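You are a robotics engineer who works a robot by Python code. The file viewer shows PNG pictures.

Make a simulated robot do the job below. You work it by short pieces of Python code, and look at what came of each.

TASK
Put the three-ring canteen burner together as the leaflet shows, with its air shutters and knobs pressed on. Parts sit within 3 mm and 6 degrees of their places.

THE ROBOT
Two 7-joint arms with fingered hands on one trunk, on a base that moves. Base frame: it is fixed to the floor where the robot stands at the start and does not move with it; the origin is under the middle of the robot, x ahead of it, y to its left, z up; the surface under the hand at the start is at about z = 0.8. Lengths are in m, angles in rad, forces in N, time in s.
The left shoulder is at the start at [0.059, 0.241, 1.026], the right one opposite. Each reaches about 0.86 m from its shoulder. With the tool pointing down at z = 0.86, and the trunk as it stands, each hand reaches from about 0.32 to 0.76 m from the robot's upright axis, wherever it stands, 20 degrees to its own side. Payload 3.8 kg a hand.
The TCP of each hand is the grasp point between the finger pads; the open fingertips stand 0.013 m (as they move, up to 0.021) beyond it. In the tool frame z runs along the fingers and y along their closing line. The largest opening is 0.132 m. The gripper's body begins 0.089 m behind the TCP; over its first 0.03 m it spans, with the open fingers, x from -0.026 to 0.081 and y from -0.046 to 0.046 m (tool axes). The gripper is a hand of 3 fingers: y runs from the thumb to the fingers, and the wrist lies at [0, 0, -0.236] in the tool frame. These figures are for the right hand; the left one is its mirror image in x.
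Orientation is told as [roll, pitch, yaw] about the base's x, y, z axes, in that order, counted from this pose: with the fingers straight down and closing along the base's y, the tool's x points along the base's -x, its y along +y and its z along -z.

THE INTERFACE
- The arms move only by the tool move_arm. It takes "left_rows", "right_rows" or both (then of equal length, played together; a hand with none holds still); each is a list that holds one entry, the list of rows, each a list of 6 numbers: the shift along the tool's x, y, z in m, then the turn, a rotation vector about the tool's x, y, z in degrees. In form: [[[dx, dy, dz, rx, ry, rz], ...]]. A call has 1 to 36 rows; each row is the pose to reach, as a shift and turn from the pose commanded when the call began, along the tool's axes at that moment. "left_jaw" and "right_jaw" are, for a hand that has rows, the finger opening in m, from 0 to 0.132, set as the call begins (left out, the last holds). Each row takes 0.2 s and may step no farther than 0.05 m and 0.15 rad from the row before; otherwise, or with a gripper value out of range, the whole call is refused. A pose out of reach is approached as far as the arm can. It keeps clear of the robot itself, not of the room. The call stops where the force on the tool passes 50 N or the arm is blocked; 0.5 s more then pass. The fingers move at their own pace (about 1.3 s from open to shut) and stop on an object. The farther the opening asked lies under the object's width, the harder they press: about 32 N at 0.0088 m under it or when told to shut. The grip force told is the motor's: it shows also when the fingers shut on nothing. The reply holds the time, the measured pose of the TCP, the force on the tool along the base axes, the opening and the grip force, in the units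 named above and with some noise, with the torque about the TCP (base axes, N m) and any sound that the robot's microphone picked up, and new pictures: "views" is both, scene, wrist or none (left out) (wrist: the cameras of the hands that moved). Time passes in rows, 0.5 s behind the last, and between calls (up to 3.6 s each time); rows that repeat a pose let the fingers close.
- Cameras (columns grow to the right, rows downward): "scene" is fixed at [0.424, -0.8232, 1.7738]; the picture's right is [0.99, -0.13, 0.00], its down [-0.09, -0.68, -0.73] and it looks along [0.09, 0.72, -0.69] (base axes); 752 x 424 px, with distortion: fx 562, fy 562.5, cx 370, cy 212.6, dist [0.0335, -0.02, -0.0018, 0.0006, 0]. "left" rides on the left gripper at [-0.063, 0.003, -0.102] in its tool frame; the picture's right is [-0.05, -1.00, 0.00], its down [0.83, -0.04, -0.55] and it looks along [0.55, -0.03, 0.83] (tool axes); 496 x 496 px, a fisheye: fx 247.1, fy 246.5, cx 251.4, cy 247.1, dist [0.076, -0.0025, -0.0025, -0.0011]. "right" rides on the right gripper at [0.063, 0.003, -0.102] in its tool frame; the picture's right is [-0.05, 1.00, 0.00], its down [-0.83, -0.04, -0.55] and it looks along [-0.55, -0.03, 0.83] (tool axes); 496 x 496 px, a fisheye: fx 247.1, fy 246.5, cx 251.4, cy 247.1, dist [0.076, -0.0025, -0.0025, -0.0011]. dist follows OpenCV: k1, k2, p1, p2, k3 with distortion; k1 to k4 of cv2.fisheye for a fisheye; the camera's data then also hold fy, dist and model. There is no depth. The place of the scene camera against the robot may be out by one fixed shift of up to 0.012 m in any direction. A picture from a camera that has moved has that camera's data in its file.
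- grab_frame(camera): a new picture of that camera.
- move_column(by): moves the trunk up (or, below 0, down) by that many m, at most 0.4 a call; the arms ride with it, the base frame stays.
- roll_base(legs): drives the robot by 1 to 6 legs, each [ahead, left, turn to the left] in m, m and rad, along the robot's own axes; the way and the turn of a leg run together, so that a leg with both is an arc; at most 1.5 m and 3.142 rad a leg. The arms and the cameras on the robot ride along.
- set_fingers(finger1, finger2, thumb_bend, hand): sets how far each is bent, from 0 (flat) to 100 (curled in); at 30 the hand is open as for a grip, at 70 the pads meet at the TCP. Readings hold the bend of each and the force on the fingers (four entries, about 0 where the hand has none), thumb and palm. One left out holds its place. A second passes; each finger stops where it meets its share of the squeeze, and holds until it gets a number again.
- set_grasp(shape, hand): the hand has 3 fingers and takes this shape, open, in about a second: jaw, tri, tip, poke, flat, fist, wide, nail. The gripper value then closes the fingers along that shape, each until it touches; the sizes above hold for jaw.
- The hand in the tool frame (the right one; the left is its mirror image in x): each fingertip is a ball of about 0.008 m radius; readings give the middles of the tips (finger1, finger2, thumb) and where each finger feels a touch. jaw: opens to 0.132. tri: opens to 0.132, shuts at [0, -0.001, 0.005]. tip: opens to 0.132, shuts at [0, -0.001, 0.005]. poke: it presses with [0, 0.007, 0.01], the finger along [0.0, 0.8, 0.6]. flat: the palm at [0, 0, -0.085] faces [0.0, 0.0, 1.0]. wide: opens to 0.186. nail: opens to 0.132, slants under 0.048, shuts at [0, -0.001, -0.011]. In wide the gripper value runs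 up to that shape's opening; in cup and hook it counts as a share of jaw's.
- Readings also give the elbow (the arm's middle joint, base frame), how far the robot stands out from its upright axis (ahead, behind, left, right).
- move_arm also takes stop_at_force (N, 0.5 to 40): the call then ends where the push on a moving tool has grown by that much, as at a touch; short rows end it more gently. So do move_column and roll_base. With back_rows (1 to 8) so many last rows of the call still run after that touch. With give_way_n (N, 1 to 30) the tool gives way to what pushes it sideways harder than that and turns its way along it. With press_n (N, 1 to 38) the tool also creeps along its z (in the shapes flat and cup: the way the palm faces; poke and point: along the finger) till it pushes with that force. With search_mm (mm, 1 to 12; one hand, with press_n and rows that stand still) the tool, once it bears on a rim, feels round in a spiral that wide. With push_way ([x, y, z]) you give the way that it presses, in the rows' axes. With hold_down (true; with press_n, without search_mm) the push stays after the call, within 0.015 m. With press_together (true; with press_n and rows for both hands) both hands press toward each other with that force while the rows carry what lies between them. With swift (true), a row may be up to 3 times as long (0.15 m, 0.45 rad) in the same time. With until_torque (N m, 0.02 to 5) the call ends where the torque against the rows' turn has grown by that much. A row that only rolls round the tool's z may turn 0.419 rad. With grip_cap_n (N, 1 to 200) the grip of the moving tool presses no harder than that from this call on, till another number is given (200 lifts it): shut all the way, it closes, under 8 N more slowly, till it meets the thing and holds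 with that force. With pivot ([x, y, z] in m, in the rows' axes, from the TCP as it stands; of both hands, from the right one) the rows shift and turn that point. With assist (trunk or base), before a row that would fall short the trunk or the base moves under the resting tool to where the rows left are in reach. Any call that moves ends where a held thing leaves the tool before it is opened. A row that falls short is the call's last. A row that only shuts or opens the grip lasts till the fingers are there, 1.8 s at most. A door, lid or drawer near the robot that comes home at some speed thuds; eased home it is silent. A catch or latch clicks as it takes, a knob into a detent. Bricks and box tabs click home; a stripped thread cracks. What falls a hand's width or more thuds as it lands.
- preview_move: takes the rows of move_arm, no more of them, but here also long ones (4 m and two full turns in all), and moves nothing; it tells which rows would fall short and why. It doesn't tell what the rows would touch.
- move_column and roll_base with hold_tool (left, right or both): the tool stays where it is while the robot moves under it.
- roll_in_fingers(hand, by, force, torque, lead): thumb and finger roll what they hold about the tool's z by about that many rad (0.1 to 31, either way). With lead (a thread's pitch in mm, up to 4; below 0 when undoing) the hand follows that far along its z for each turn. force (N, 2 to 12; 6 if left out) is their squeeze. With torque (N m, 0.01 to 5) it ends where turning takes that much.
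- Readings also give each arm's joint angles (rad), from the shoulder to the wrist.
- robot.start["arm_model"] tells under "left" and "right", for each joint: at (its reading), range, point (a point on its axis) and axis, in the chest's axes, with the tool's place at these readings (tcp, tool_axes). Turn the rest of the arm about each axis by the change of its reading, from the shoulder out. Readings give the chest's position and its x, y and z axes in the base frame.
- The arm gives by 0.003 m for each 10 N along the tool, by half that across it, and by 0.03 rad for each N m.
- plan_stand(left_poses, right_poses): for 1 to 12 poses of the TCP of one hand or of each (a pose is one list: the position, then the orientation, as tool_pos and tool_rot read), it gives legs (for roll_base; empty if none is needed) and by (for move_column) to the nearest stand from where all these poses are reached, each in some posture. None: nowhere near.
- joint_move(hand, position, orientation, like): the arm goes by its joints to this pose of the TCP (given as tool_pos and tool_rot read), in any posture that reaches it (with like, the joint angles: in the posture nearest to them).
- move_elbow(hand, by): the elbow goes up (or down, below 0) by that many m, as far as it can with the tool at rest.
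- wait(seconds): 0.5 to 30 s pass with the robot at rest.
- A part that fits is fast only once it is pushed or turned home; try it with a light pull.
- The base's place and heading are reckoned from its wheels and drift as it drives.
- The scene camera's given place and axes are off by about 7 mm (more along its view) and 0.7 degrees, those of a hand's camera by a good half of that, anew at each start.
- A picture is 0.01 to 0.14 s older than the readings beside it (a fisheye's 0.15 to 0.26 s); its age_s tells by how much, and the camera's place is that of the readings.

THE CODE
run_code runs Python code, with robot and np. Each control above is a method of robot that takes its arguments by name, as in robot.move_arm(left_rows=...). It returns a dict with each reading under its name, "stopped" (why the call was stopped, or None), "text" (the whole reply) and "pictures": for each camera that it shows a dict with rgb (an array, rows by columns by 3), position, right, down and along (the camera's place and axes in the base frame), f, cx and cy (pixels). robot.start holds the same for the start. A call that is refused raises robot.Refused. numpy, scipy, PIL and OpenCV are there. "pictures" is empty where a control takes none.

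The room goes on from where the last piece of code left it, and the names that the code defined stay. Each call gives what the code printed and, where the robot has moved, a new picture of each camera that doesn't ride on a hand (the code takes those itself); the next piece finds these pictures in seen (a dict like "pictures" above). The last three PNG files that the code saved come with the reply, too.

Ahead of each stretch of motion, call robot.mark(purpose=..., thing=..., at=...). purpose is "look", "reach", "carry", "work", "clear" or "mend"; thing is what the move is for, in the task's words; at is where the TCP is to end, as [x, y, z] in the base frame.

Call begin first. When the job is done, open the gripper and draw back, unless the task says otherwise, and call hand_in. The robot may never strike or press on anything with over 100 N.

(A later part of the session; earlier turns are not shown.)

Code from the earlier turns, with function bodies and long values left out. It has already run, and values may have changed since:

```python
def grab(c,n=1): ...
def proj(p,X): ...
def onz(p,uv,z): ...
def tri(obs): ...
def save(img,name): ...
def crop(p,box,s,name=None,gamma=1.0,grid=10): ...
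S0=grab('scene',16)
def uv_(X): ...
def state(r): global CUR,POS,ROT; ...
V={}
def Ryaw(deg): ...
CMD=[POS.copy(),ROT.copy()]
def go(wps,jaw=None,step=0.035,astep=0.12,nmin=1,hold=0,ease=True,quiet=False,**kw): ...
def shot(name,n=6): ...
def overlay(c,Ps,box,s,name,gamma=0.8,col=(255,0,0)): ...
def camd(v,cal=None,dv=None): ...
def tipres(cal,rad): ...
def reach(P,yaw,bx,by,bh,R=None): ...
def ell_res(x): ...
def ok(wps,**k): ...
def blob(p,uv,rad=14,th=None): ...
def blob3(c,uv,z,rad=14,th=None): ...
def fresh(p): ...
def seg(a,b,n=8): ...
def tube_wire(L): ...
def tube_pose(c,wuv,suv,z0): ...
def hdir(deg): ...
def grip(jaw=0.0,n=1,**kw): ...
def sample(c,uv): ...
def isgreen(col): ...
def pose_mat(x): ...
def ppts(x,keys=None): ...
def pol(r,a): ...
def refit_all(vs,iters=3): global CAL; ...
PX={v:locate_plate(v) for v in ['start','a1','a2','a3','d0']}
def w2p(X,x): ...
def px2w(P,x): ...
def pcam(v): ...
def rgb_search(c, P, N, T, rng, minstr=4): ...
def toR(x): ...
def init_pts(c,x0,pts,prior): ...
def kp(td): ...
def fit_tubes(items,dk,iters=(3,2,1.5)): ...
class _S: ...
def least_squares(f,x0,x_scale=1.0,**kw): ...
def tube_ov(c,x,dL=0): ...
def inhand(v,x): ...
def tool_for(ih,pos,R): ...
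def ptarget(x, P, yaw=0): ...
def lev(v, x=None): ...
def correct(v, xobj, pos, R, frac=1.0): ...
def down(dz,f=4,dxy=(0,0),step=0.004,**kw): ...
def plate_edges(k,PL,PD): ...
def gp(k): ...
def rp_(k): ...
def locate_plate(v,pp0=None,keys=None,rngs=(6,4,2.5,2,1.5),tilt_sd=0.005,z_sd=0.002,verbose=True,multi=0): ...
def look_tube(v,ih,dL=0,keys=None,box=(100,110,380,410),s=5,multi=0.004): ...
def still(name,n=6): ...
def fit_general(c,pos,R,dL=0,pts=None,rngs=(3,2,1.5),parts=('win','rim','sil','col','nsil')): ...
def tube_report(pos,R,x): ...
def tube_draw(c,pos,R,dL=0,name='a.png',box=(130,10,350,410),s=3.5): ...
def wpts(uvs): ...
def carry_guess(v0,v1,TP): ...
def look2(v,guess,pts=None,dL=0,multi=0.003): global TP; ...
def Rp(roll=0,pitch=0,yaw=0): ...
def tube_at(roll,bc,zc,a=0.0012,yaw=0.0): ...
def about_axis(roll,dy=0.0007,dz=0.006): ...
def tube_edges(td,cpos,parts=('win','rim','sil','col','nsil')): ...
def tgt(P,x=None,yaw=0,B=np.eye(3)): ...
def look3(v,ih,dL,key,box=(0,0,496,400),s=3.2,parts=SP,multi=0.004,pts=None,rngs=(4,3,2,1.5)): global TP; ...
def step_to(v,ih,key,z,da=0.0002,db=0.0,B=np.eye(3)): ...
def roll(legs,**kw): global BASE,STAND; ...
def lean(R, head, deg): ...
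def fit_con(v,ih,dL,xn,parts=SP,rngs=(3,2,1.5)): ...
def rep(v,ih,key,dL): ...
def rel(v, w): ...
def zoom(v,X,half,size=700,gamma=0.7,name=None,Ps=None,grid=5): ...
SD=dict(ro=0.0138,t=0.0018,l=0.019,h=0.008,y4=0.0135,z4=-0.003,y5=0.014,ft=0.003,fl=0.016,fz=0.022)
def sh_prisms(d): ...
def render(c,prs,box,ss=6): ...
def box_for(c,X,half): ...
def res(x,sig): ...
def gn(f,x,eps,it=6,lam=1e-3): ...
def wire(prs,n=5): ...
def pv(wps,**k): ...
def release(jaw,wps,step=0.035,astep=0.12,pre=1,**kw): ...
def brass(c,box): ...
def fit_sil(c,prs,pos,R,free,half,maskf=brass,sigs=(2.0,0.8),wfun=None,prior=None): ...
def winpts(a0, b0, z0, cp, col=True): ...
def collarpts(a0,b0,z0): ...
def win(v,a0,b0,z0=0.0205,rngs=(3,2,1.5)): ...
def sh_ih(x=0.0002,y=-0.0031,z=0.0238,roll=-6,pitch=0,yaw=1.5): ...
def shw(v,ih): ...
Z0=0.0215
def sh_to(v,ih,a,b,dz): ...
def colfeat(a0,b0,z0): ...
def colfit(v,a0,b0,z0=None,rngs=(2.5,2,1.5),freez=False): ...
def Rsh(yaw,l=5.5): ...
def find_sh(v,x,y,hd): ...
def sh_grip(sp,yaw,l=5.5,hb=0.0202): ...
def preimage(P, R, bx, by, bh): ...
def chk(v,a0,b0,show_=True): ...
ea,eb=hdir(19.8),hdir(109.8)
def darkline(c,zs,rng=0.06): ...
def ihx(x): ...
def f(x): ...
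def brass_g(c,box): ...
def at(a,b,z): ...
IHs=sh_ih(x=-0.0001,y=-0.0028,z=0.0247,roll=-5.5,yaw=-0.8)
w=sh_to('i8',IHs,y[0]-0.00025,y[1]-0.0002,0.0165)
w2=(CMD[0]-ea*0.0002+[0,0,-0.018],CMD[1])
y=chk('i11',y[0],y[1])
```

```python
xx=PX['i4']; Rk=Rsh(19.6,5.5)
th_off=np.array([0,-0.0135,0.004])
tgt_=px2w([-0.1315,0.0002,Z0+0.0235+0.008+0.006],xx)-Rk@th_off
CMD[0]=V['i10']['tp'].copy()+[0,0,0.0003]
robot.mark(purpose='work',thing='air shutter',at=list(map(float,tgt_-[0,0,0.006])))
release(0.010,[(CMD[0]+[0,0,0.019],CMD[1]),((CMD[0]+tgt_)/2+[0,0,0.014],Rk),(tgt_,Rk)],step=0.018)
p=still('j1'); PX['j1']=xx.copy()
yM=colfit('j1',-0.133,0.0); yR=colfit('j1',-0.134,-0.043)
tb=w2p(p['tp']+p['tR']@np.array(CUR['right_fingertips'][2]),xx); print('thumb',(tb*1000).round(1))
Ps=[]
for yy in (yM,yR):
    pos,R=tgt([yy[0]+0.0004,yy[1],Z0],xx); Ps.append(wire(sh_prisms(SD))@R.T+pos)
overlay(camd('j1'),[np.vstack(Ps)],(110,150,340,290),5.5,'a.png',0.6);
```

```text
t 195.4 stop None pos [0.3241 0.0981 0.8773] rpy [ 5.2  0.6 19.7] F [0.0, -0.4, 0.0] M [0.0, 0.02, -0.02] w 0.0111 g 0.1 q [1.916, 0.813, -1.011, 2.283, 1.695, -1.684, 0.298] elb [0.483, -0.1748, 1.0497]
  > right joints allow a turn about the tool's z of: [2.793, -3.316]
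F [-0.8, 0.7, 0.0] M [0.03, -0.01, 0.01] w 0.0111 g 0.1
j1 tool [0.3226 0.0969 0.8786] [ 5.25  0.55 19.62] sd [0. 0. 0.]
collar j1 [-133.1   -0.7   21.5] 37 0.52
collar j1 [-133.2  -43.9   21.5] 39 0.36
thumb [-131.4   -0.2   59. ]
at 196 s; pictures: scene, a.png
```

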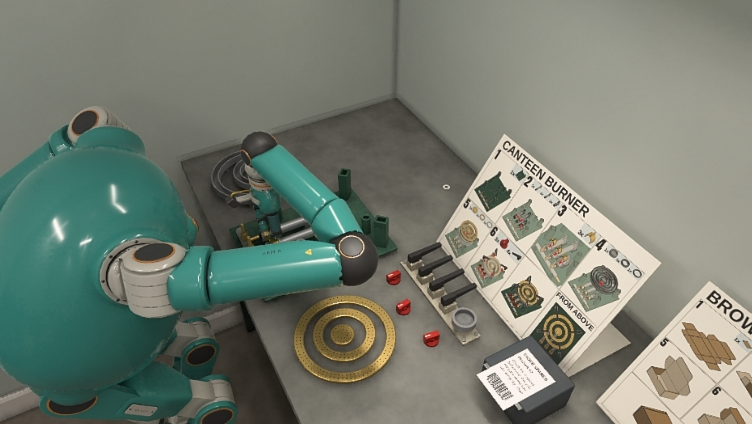

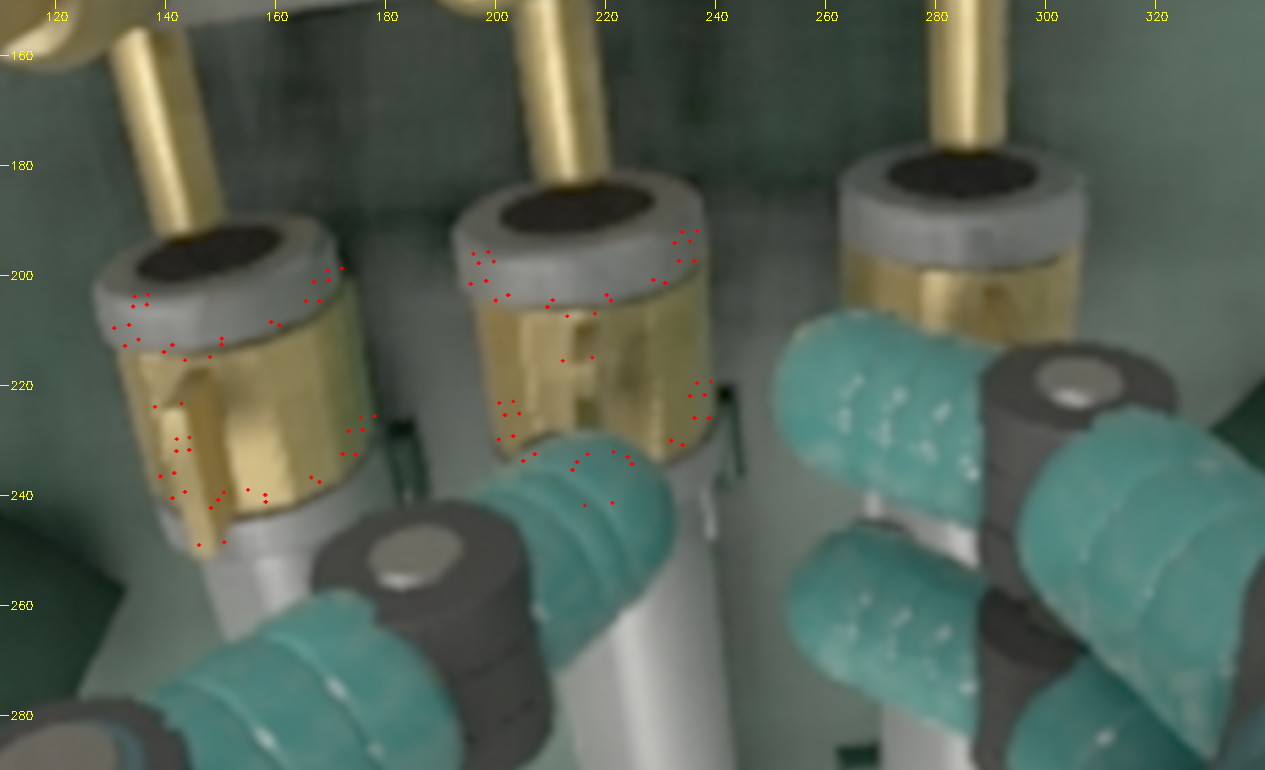

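```python
r=down(0.016,f=14,step=0.003)
print('thumb',(w2p(POS+ROT@np.array(CUR['right_fingertips'][2]),xx)*1000).round(1),CUR['right_finger forces'],CUR['right_touch'])
p=shot('j2'); crop(p,(110,150,340,290),5.5,'a.png',0.6,grid=20);
```

```text
t 197.5 stop stopped in row 5 (right hand): the force on the tool changed by as much as was asked; the commanded pose now lies on the row's line, as far along as the tool got pos [0.3227 0.0973 0.8742] rpy [ 5.1  0.5 19.5] F [-0.3, 0.4, 5.8] M [-0.09, -0.03, -0.03] w 0.0093 g 0.0 q [1.909, 0.813, -1.014, 2.288, 1.686, -1.681, 0.3] elb [0.4835, -0.1745, 1.0466]
  > right joints allow a turn about the tool's z of: [2.618, -3.316]
  > heard: snap
  > stopped in row 5 (right hand): the force on the tool changed by as much as was asked; the commanded pose now lies on the row's line, as far along as the tool got
thumb [-130.4    1.7   54.8] [0.0, 0.0, 0.1, 0.0, 6.9, 0.0] [None, None, [-0.0051, -0.0151, 0.0135]]
j2 tool [0.3221 0.0973 0.875 ] [ 5.2   0.64 19.5 ] sd [0. 0. 0.]
at 197 s; pictures: scene, a.png
```

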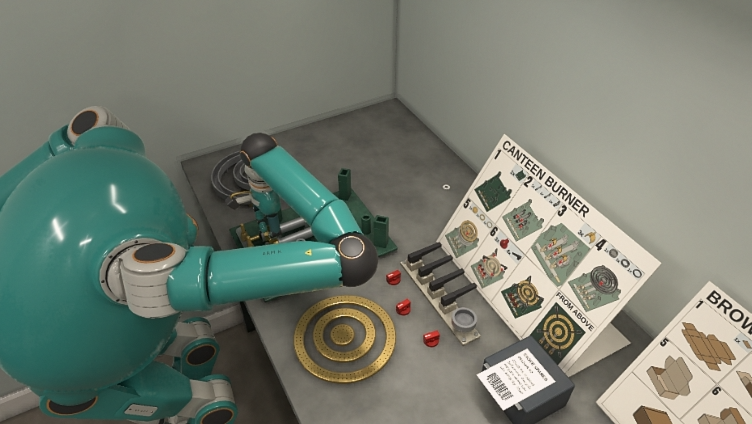

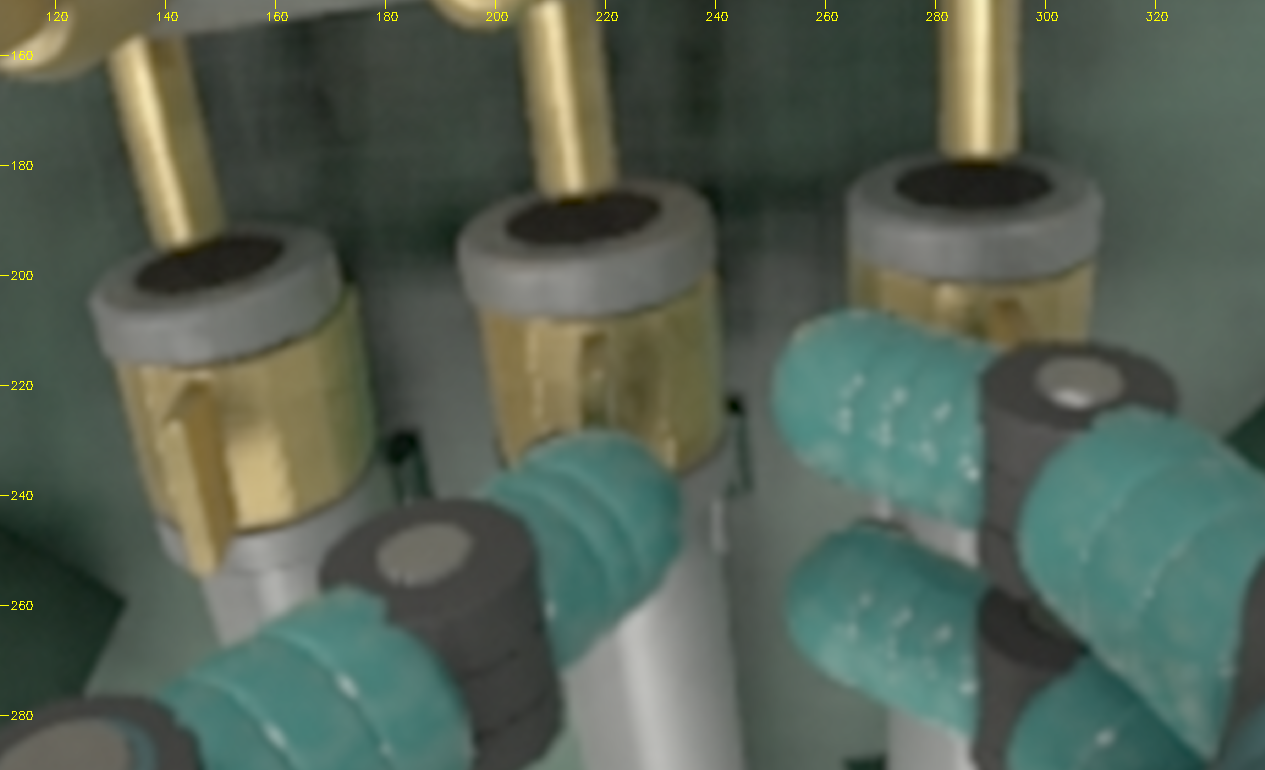

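```python
S5=grab('scene',8)
crop(S0,(425,130,665,390),5.5,'a.png',0.9,grid=20)
crop(S5,(375,230,505,360),8,'b.png',0.8,grid=10)
def views_of(X,maxn=8,skip=()):
    row=[]
    for v in V:
        if v in skip: continue
        c=camd(v); d=np.array(X)-c['position']
        if d@c['along']<0.2*np.linalg.norm(d): continue
        u=proj(c,np.array(X,float))
        if not(8<u[0]<488 and 8<u[1]<430 and np.hypot(u[0]-251,u[1]-247)<290): continue
        px=V[v]['rgb'][int(u[1]),int(u[0])]
        if px[2]>px[0]*1.25 and px[1]>px[0]*1.25: continue
        row.append((np.linalg.norm(d),v))
    row.sort(); return row[:maxn]
X=[0.70,-0.185,0.845]; vs=views_of(X,12); print(vs)
ims=[zoom(v,X,0.07,330,grid=0) for d,v in vs]
while len(ims)<12: ims.append(np.zeros((330,330,3),np.uint8))
save(np.vstack([np.hstack(ims[i:i+4]) for i in (0,4,8)]),'c.png')
```

```text
[(np.float64(0.35805450145584217), 'i7'), (np.float64(0.4764314146219146), 'e3'), (np.float64(0.47701388891725705), 'e4'), (np.float64(0.4772692458988599), 'e2'), (np.float64(0.47972653875211796), 'e5'), (np.float64(0.48560492929961124), 'i10'), (np.float64(0.4887760724227552), 'i11'), (np.float64(0.48936695651532414), 'i9'), (np.float64(0.49014459395386073), 'd15'), (np.float64(0.49123648920609214), 'i8'), (np.float64(0.49220611767014605), 'd14'), (np.float64(0.49612808265821046), 'i4')]
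at 197 s; pictures: a.png, b.png, c.png
```

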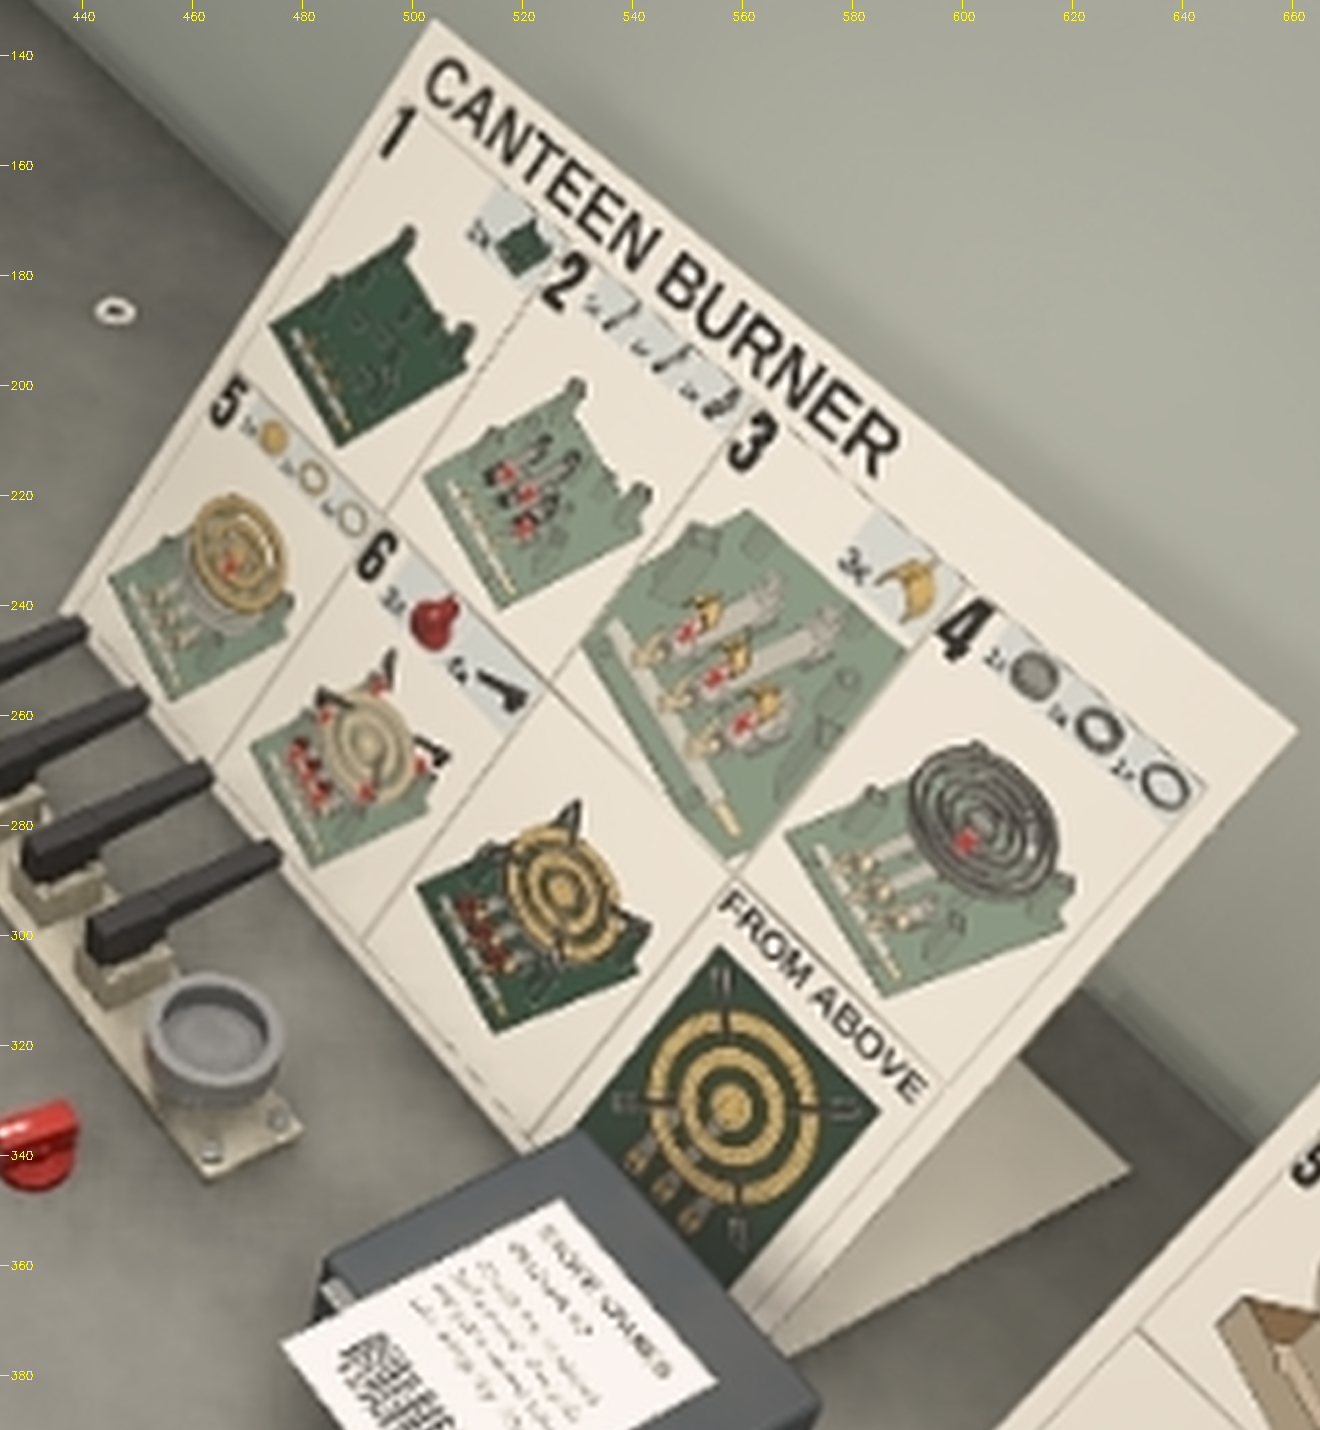

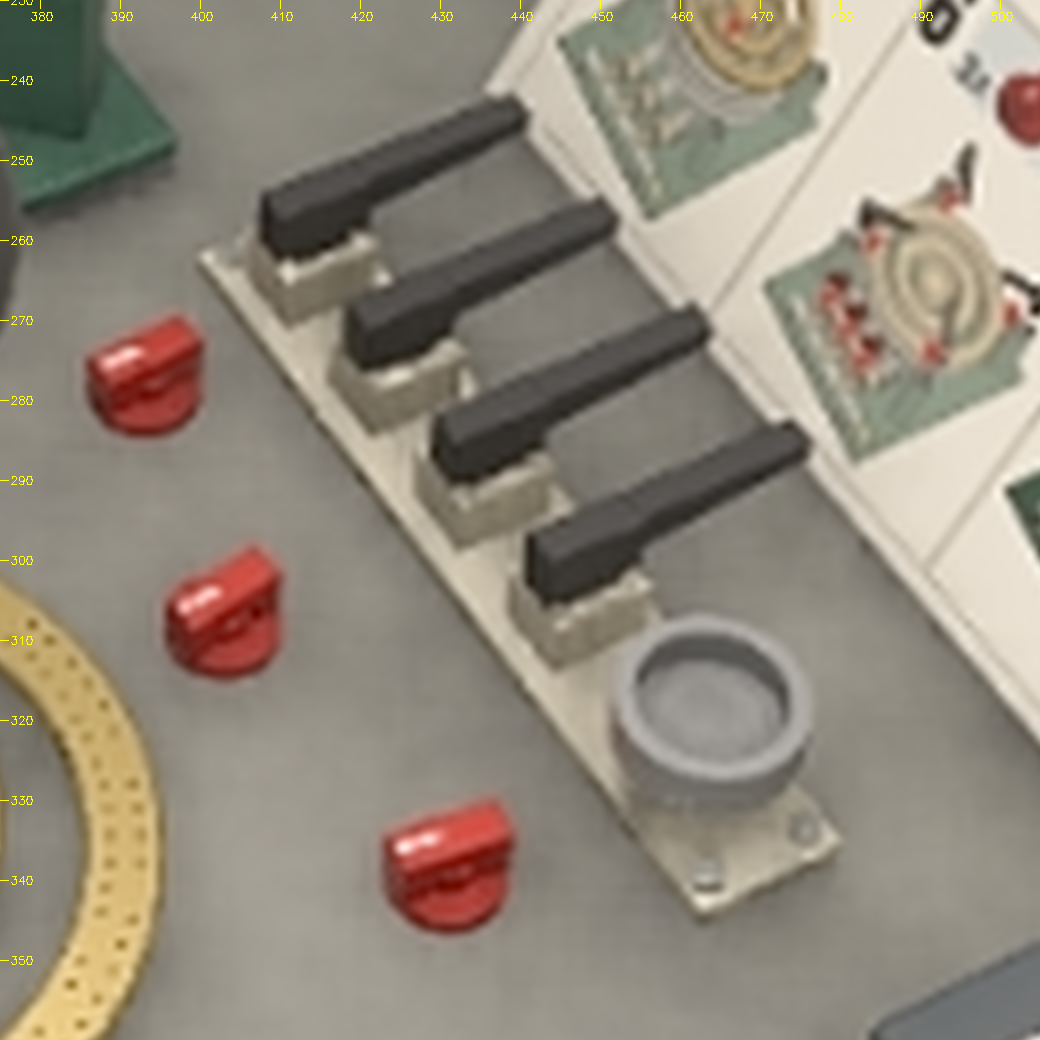

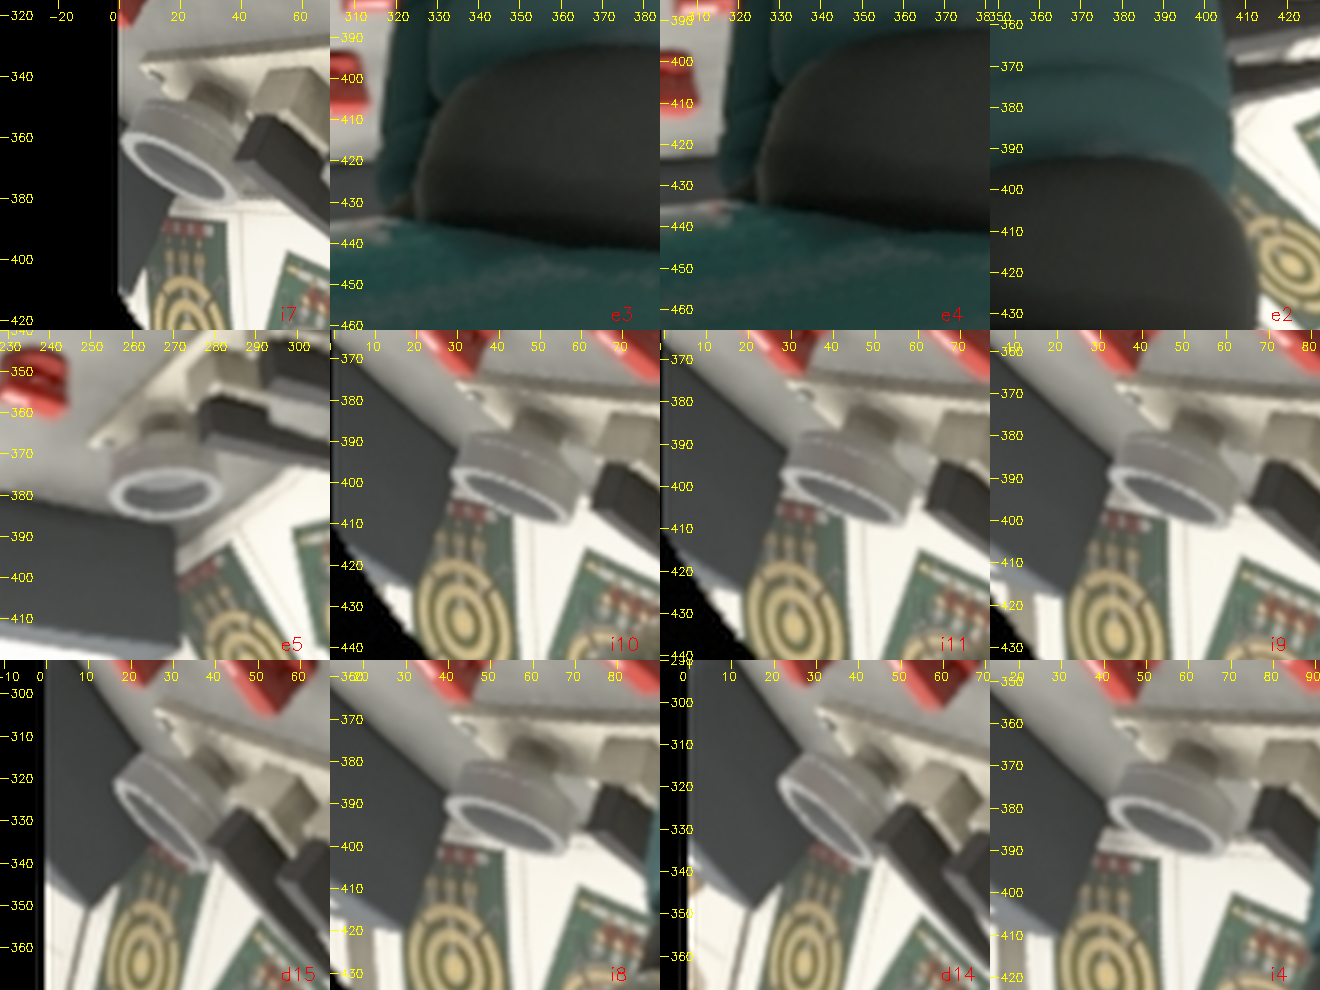

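```python
obs=[(camd('i7'),(19.5,370.5)),(camd('e5'),(268,379)),(camd('i10'),(43.5,400.5)),(camd('i4'),(55.5,382)),(S5,(464,316.7))]
print(tri(obs)); print(tri(obs[:4])); print(tri([obs[0],obs[2],obs[3],obs[4]]))
CUP=tri(obs)[0]
for uv in [(451.7,317),(476.3,316.5)]: print(onz(S5,uv,CUP[2]))
print('supports',[onz(S5,uv,0.853).round(4) for uv in [(409,255),(439.5,243),(419.5,269),(451,256.3),(430.5,283),(462.5,269.7),(442,297.3),(474.5,284)]])
print('leaflet bottom',[uv_(onz(S5,uv,0.8025)).round(3) for uv in [(435.5,241),(520,338)]], 'cup uv',uv_(CUP))
print('printer',[uv_(onz(S5,uv,0.87)).round(3) for uv in [(484,358.5),(529,335.5)]])
def ringpts(C,r,z=None,n=36):
    a=np.arange(n)*2*np.pi/n; return np.c_[C[0]+r*np.cos(a),C[1]+r*np.sin(a),np.full(n,C[2] if z is None else z)]
Ps=[ringpts(CUP,0.028),ringpts(CUP,0.028,CUP[2]-0.02)]
save(np.hstack([zoom(v,CUP-[0,0,0.015],0.06,450,Ps=Ps,grid=0) for v in ('i7','e5','i10')]),'a.png')
```

```text
(array([ 0.69523269, -0.17808447,  0.84382135]), [array([-1.2, -2.3]), array([ 1.8, -1.2]), array([-0.5,  2.5]), array([0.2, 1.3]), array([-0.7,  1.8])])
(array([ 0.70077649, -0.18244891,  0.84067103]), [array([-0.9, -2.8]), array([ 1.9, -1. ]), array([-1.1,  1.3]), array([-0.6,  0.5])])
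(array([ 0.6959835 , -0.17727059,  0.84300945]), [array([-0.1, -2.4]), array([0.3, 2.3]), array([0.9, 1.2]), array([-0.5,  1.7])])
[ 0.67304659 -0.17158909  0.84382135]
[ 0.72234408 -0.17658603  0.84382135]
supports [array([ 0.6158, -0.0034,  0.853 ]), array([0.6905, 0.0238, 0.853 ]), array([ 0.6311, -0.0463,  0.853 ]), array([ 0.7068, -0.0189,  0.853 ]), array([ 0.6466, -0.0874,  0.853 ]), array([ 0.7224, -0.06  ,  0.853 ]), array([ 0.6623, -0.1274,  0.853 ]), array([ 0.7376, -0.1016,  0.853 ])]
leaflet bottom [array([ 0.68 , -0.171,  0.802]), array([ 0.684, -0.481,  0.803])] cup uv [ 0.58883863 -0.41028239  0.84382135]
printer [array([ 0.558, -0.516,  0.87 ]), array([ 0.663, -0.515,  0.87 ])]
at 197 s; pictures: a.png
```

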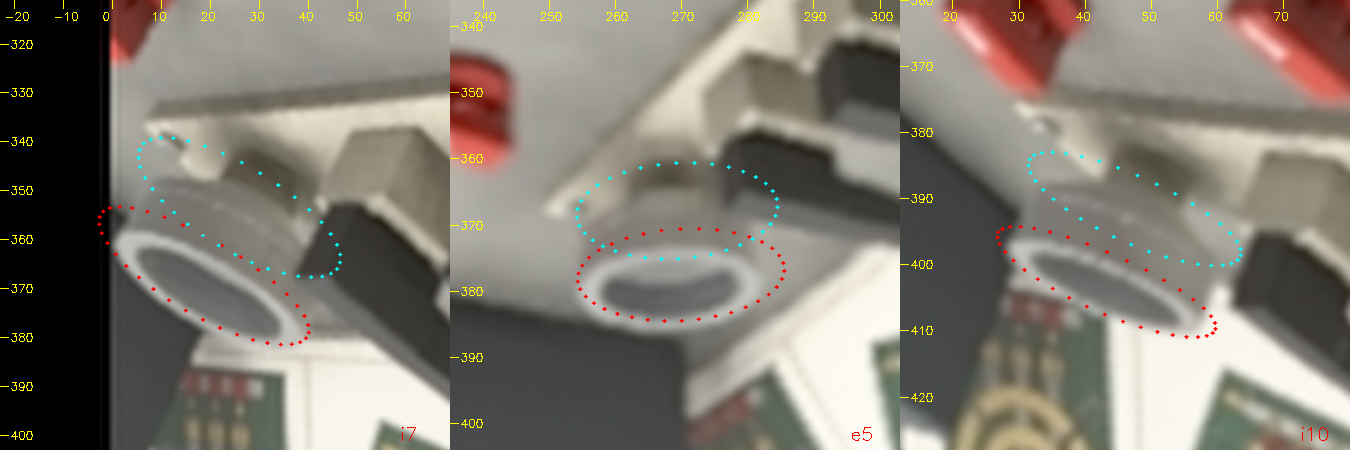

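```python
CUP=np.array([0.697,-0.178,0.845])
Rc=Ryaw(-65)
wps=[(CMD[0]+[0.004,0,0.05],CMD[1]),(np.array([0.44,0.02,0.965]),Ryaw(-10)),(CUP+[-0.03,0.02,0.075],Ryaw(-58)),(CUP+[0,0,0.04],Rc)]
if ok(wps) and ok(wps+[(CUP,Rc)]):
    robot.mark(purpose='reach',thing='centre burner body',at=list(map(float,CUP)))
    go(wps,jaw=0.068)
    p=still('k1'); crop(p,(0,0,496,496),2.4,'a.png',0.8,grid=20)
```

```text
t 201.6 stop None pos [ 0.6985 -0.178   0.882 ] rpy [ -0.3   0.2 -65.1] F [0.5, 0.0, 1.1] M [-0.02, 0.0, 0.01] w 0.0679 g 0.1 q [1.744, 1.297, -0.948, 1.203, 1.539, -1.761, 0.194] elb [0.4445, -0.325, 1.0642]
  > right joints allow a turn about the tool's z of: [2.793, -3.142]
  err mm [ 1.5  0.  -3. ] deg [ 0.01  0.38 -0.14]
F [0.4, -0.1, 0.4] M [0.0, -0.04, 0.02] w 0.0679 g 0.1
k1 tool [ 0.698  -0.1776  0.882 ] [ -0.18   0.31 -65.12] sd [0. 0. 0.]
at 202 s; pictures: scene, a.png
```

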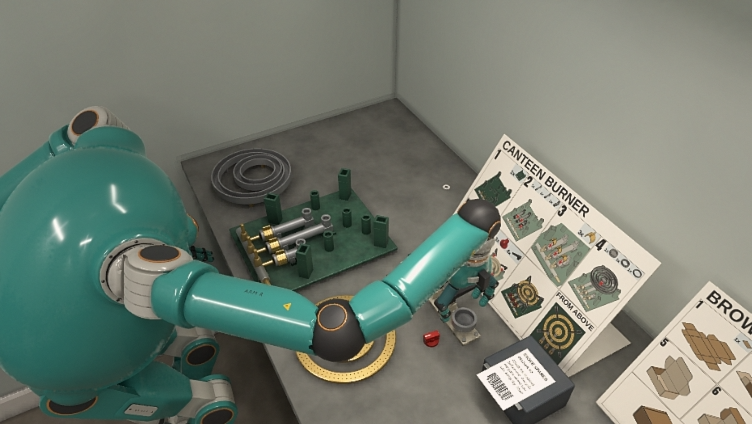

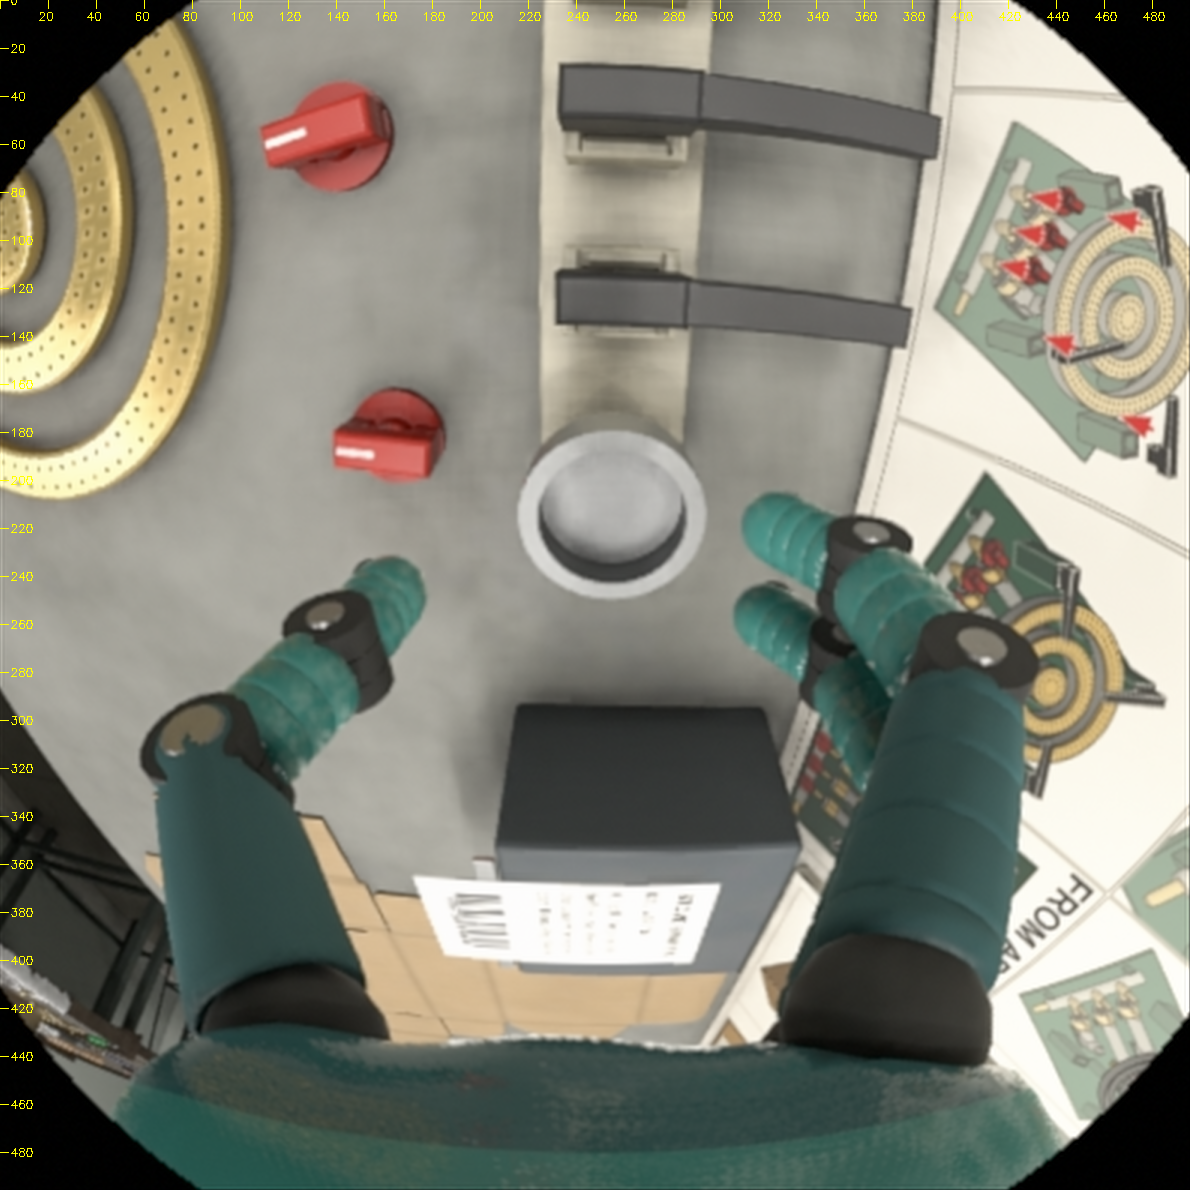

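```python
def circle_feat(C,rs,n=36,R=None):
    a=np.arange(n)*2*np.pi/n; d=np.c_[np.cos(a),np.sin(a),0*a]; t=np.c_[-np.sin(a),np.cos(a),0*a]
    if R is not None: d=d@R.T; t=t@R.T
    return np.vstack([C+d*r for r in rs]),np.vstack([d]*len(rs)),np.vstack([t]*len(rs))
def notteal(c,q):
    s=sample(c,q); return ~((s[:,2]>s[:,0]*1.2)&(s[:,1]>s[:,0]*1.25)&(s[:,2]>s[:,1]*0.85))
def fit_circles(vs,C,rs,freez=False,freer=True,rngs=(5,3,2,1.5),minstr=6,n=36):
    cs=[camd(v) if isinstance(v,str) else v for v in vs]; x=np.r_[C,rs]; x0=x.copy()
    for rng in rngs:
        P,N,T=circle_feat(x[:3],x[3:],n); D=[]
        for c in cs:
            q,nn,st,k=rgb_search(c,P,N,T,rng,minstr); k&=notteal(c,q+nn*2)&notteal(c,q-nn*2); D.append((c,q,nn,k))
        def f(x):
            P=circle_feat(x[:3],x[3:],n)[0]
            return np.concatenate([np.sum((proj(c,P[k])-q[k])*nn[k],1) for c,q,nn,k in D]+[[(x[2]-x0[2])*(0 if freez else 1e5)],(x[3:]-x0[3:])*(0 if freer else 1e5)])
        s=least_squares(f,x,loss='soft_l1',f_scale=0.3,x_scale=0.001); x=s.x
    print('circles',x[:3].round(4),(x[3:]*1000).round(1),'n',sum(d[3].sum() for d in D),'mad',np.median(abs(s.fun)).round(2)); return x
c=camd('k1'); C0=onz(c,(254.5,214),0.845)
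xc=fit_circles(['k1'],C0,[0.0245,0.019])
zoom('k1',xc[:3],0.04,600,name='a.png',Ps=circle_feat(xc[:3],xc[3:])[0])
crop(V['k1'],(380,40,496,290),5,'b.png',1.0,grid=20);
```

```text
circles [ 0.7038 -0.1764  0.845 ] [25.  19.8] n 69 mad 0.1
at 202 s; pictures: a.png, b.png
```

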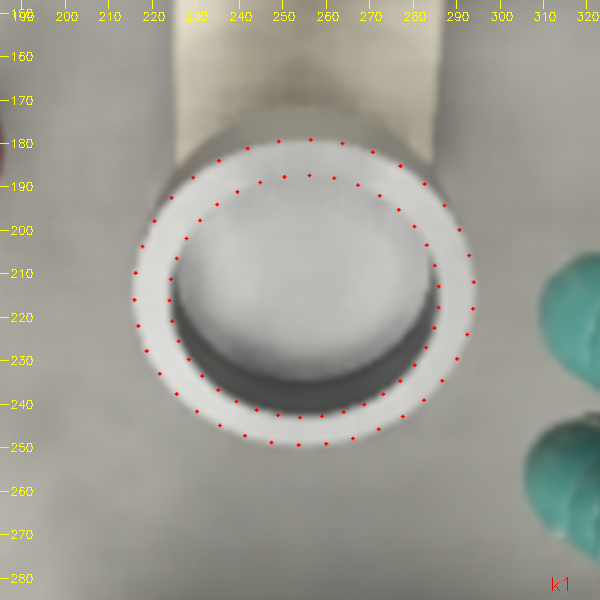

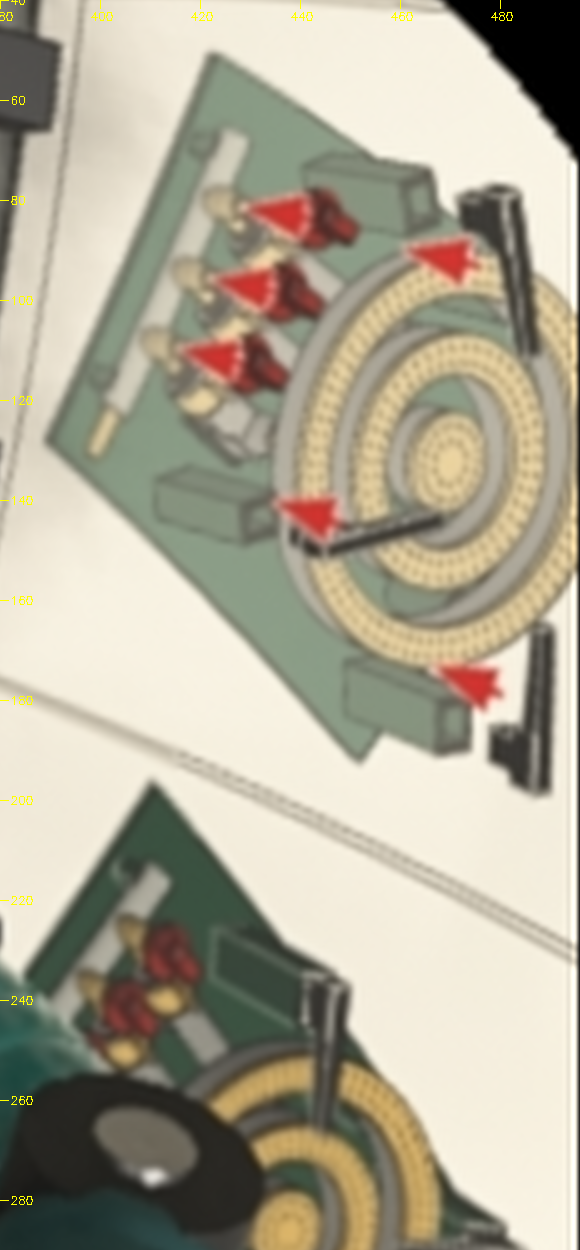

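```python
G=xc[:3]+[0,0,-0.002]-0.001*hdir(25)*0
w=rel('k1',(G,Rc))
go([(w[0]+[0,0,0.016],w[1]),w],step=0.014,stop_at_force=4)
p=still('k2')
xc2=fit_circles(['k1','k2'],xc[:3],xc[3:],freez=True)
x2=fit_circles(['k2'],xc2[:3],xc2[3:],freez=True,freer=False); x1=fit_circles(['k1'],xc2[:3],xc2[3:],freez=True,freer=False)
print((p['tR'].T@(xc2[:3]-p['tp'])*1000).round(1))
zoom('k2',xc2[:3],0.045,600,name='a.png',Ps=[circle_feat(xc2[:3],xc2[3:])[0],ringpts(xc2,xc2[3],xc2[2]-0.014)])
crop(V['k2'],(300,200,496,460),5,'b.png',1.0,grid=20);
```

```text
t 204.1 stop None pos [ 0.7038 -0.1758  0.8431] rpy [  0.2  -0.2 -65. ] F [-0.1, 0.8, -0.2] M [-0.02, -0.02, 0.01] w 0.0679 g 0.2 q [1.674, 1.278, -0.949, 1.211, 1.515, -1.681, 0.195] elb [0.4438, -0.3281, 1.0463]
  > right joints allow a turn about the tool's z of: [2.793, -3.142]
  err mm [ 1.   0.9 -2.9] deg [ 0.15  0.02 -0.09]
F [-0.4, -0.8, -0.2] M [0.01, -0.01, 0.01] w 0.0679 g 0.0
k2 tool [ 0.7024 -0.1766  0.8434] [ 2.400e-01  5.000e-02 -6.524e+01] sd [0. 0. 0.]
circles [ 0.7028 -0.1743  0.8498] [24. 19.] n 141 mad 0.2
circles [ 0.7029 -0.1746  0.8494] [24. 19.] n 72 mad 0.1
circles [ 0.7026 -0.1738  0.8508] [24. 19.] n 69 mad 0.1
[ 1.9  1.4 -6.3]
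at 205 s; pictures: scene, a.png, b.png
```

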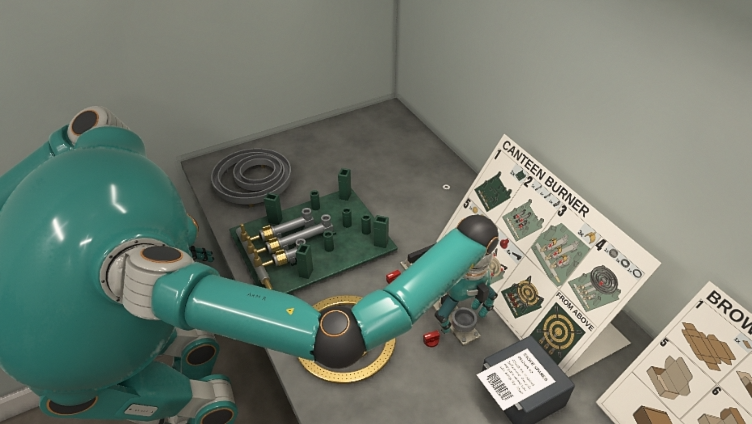

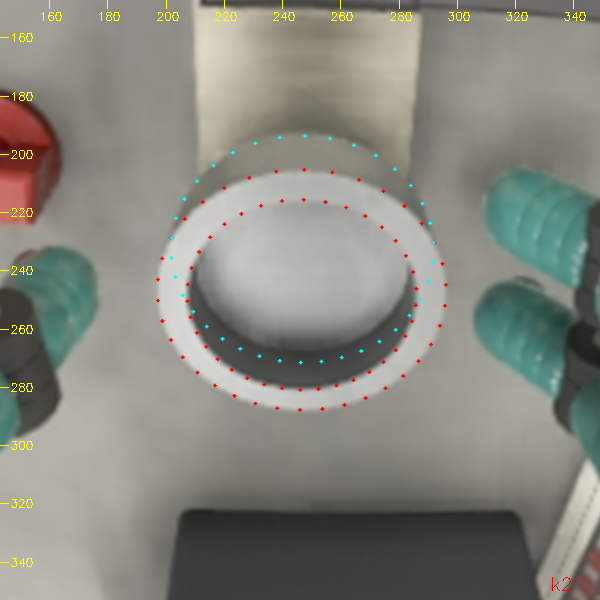

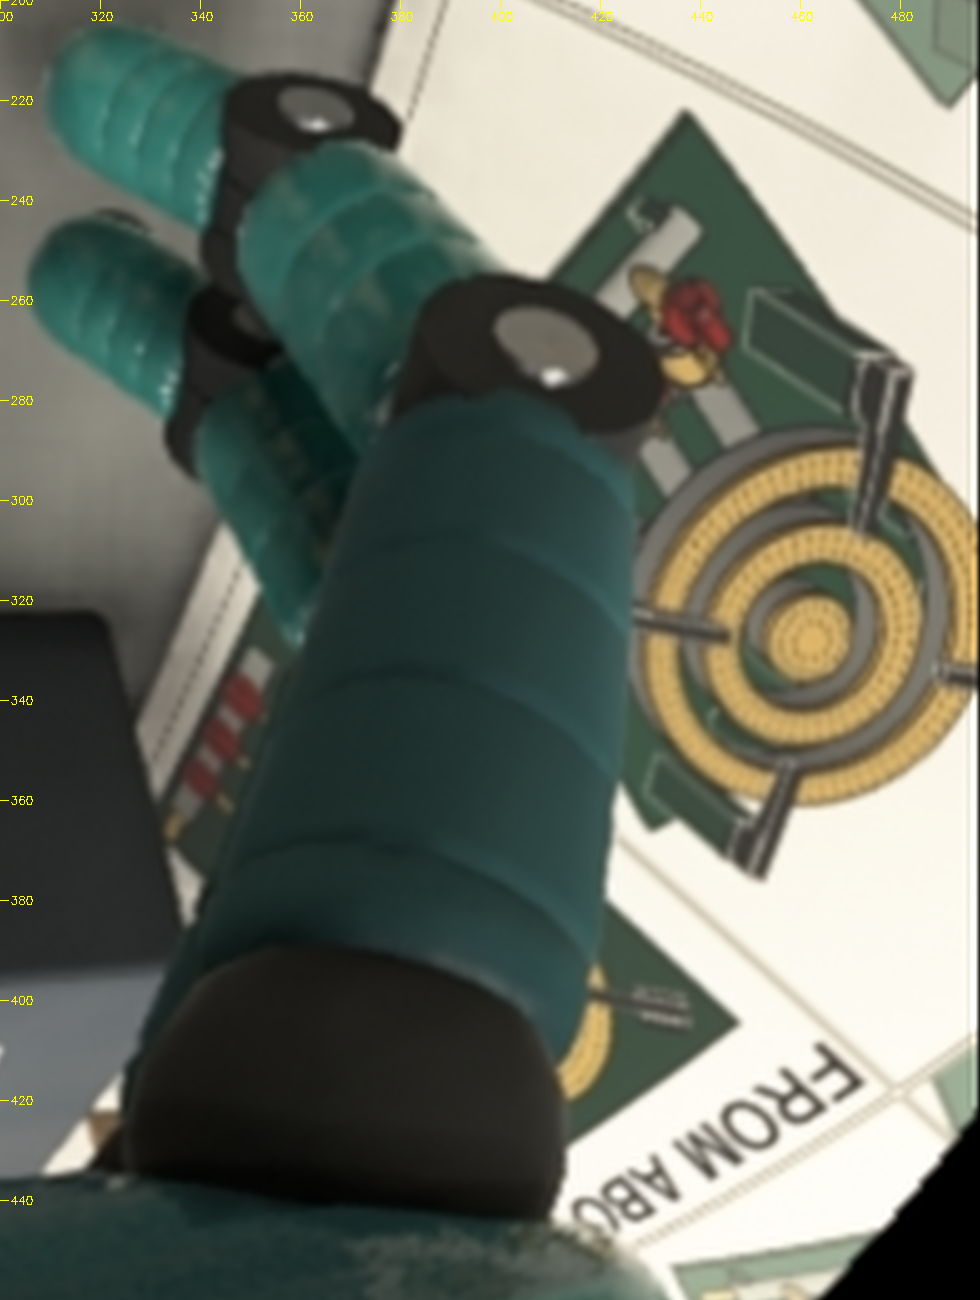

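```python
G=xc2[:3]+[0,0,-0.0025]
w=rel('k2',(G,Rc)); print(w[0]-CMD[0])
go([w],jaw=0.056,step=0.006)
r=grip(0.0,grip_cap_n=20,n=3)
p=shot('k3'); x3=fit_circles(['k3'],xc2[:3],[0.024,0.019],freez=True,freer=False); print((p['tR'].T@(x3[:3]-p['tp'])*1000).round(1),CUR['right_touch'])
zoom('k3',x3[:3],0.05,600,name='a.png',Ps=[circle_feat(x3[:3],x3[3:])[0]]);
```

```text
[0.0004161  0.00226689 0.0038474 ]
t 205.3 stop None pos [ 0.7037 -0.1749  0.8474] rpy [  0.   -0.5 -64.5] F [-0.3, -0.4, 0.6] M [-0.01, 0.0, 0.0] w 0.0585 g 4.5 q [1.688, 1.269, -0.955, 1.199, 1.508, -1.695, 0.185] elb [0.4457, -0.3233, 1.0483]
  > right joints allow a turn about the tool's z of: [2.793, -3.142]
  err mm [ 0.5 -0.4 -2.5] deg [-0.11 -0.12  0.18]
t 206.7 stop None pos [ 0.7034 -0.1738  0.8476] rpy [  0.   -0.5 -64.6] F [0.1, -0.2, -0.6] M [-0.01, 0.05, -0.02] w 0.0418 g 20.0 q [1.688, 1.269, -0.955, 1.199, 1.508, -1.695, 0.187] elb [0.4457, -0.3233, 1.0483]
  > right joints allow a turn about the tool's z of: [2.793, -3.142]
  tips [[0.0116, 0.0279, 0.0055], [-0.012, 0.03, 0.0053], [0.0007, -0.0295, 0.0044]] [9.0, 10.6, 0.0, 0.1, 19.5, 0.1]
k3 tool [ 0.7027 -0.1747  0.8466] [-4.000e-02 -3.700e-01 -6.472e+01] sd [0. 0. 0.]
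circles [ 0.7033 -0.1742  0.8487] [24. 19.] n 59 mad 0.2
[ 0.2  0.7 -2.1] [[0.0079, 0.0244, 0.0047], [-0.0102, 0.0248, 0.0059], [-0.0001, -0.0236, 0.0033]]
at 207 s; pictures: scene, a.png
```

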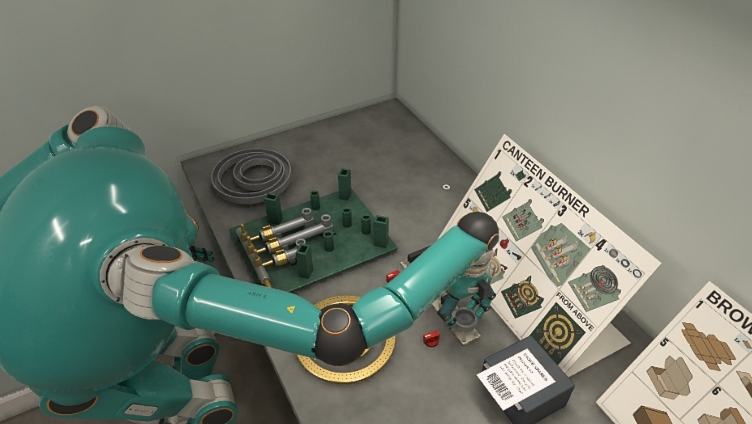

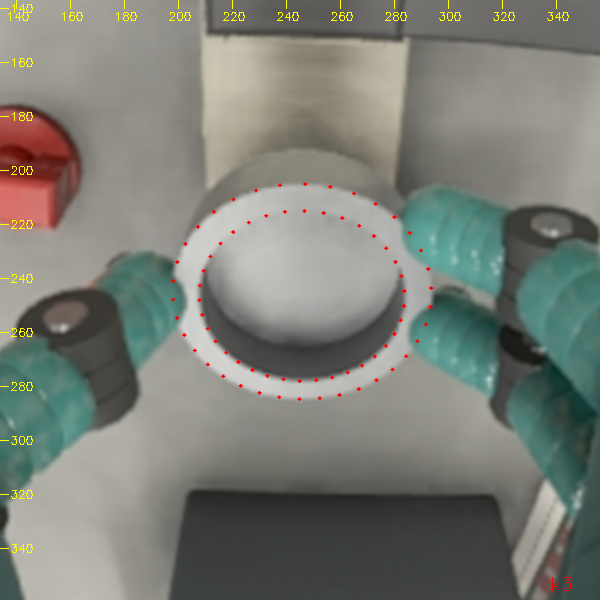

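```python
x=PX['i4'].copy(); x[4:]=0
Rc2=Ryaw(-70.3)
hov=px2w([0.001,-0.022,0.115],x)
wps=[(CMD[0]+[0,0,0.035],CMD[1]),(CMD[0]+[-0.012,0.012,0.075],CMD[1]),(np.array([0.53,0.02,0.955]),Rc2),(hov,Rc2)]
robot.mark(purpose='carry',thing='centre burner body',at=list(map(float,px2w([0.001,0,0.063],x))))
if ok(wps,step=0.03):
    go(wps,step=0.03,nmin=20)
    p=still('k4'); PX['k4']=locate_plate('k4',pp0=PX['i4'],multi=0.005)
    overlay(camd('k4'),[ppts(PX['k4'])],(60,60,440,380),3.2,'a.png',0.65)
    S6=grab('scene',4); crop(S6,(290,170,380,260),8,'b.png',0.7,grid=10)
```

```text
t 211.2 stop None pos [0.4603 0.1067 0.9279] rpy [ -0.3   0.2 -70.2] F [0.6, 0.2, -0.8] M [0.04, 0.0, -0.02] w 0.0417 g 20.6 q [1.943, 0.82, -0.908, 1.82, 1.665, -1.915, 1.412] elb [0.4829, -0.1704, 1.0589]
  > right joints allow a turn about the tool's z of: [1.571, -4.363]
  err mm [ 1.6 -1.  -0.7] deg [0.12 0.35 0.06]
F [-0.6, 0.1, -0.2] M [-0.04, 0.0, -0.01] w 0.0417 g 20.1
k4 tool [0.459  0.1064 0.9279] [ 2.000e-01  5.000e-02 -7.022e+01] sd [0. 0. 0.]
plate k4 [0.4495 0.1295 0.8131] [19.81  0.85  0.03] n 101 mad 0.3 score 293.0
at 212 s; pictures: scene, a.png, b.png
```

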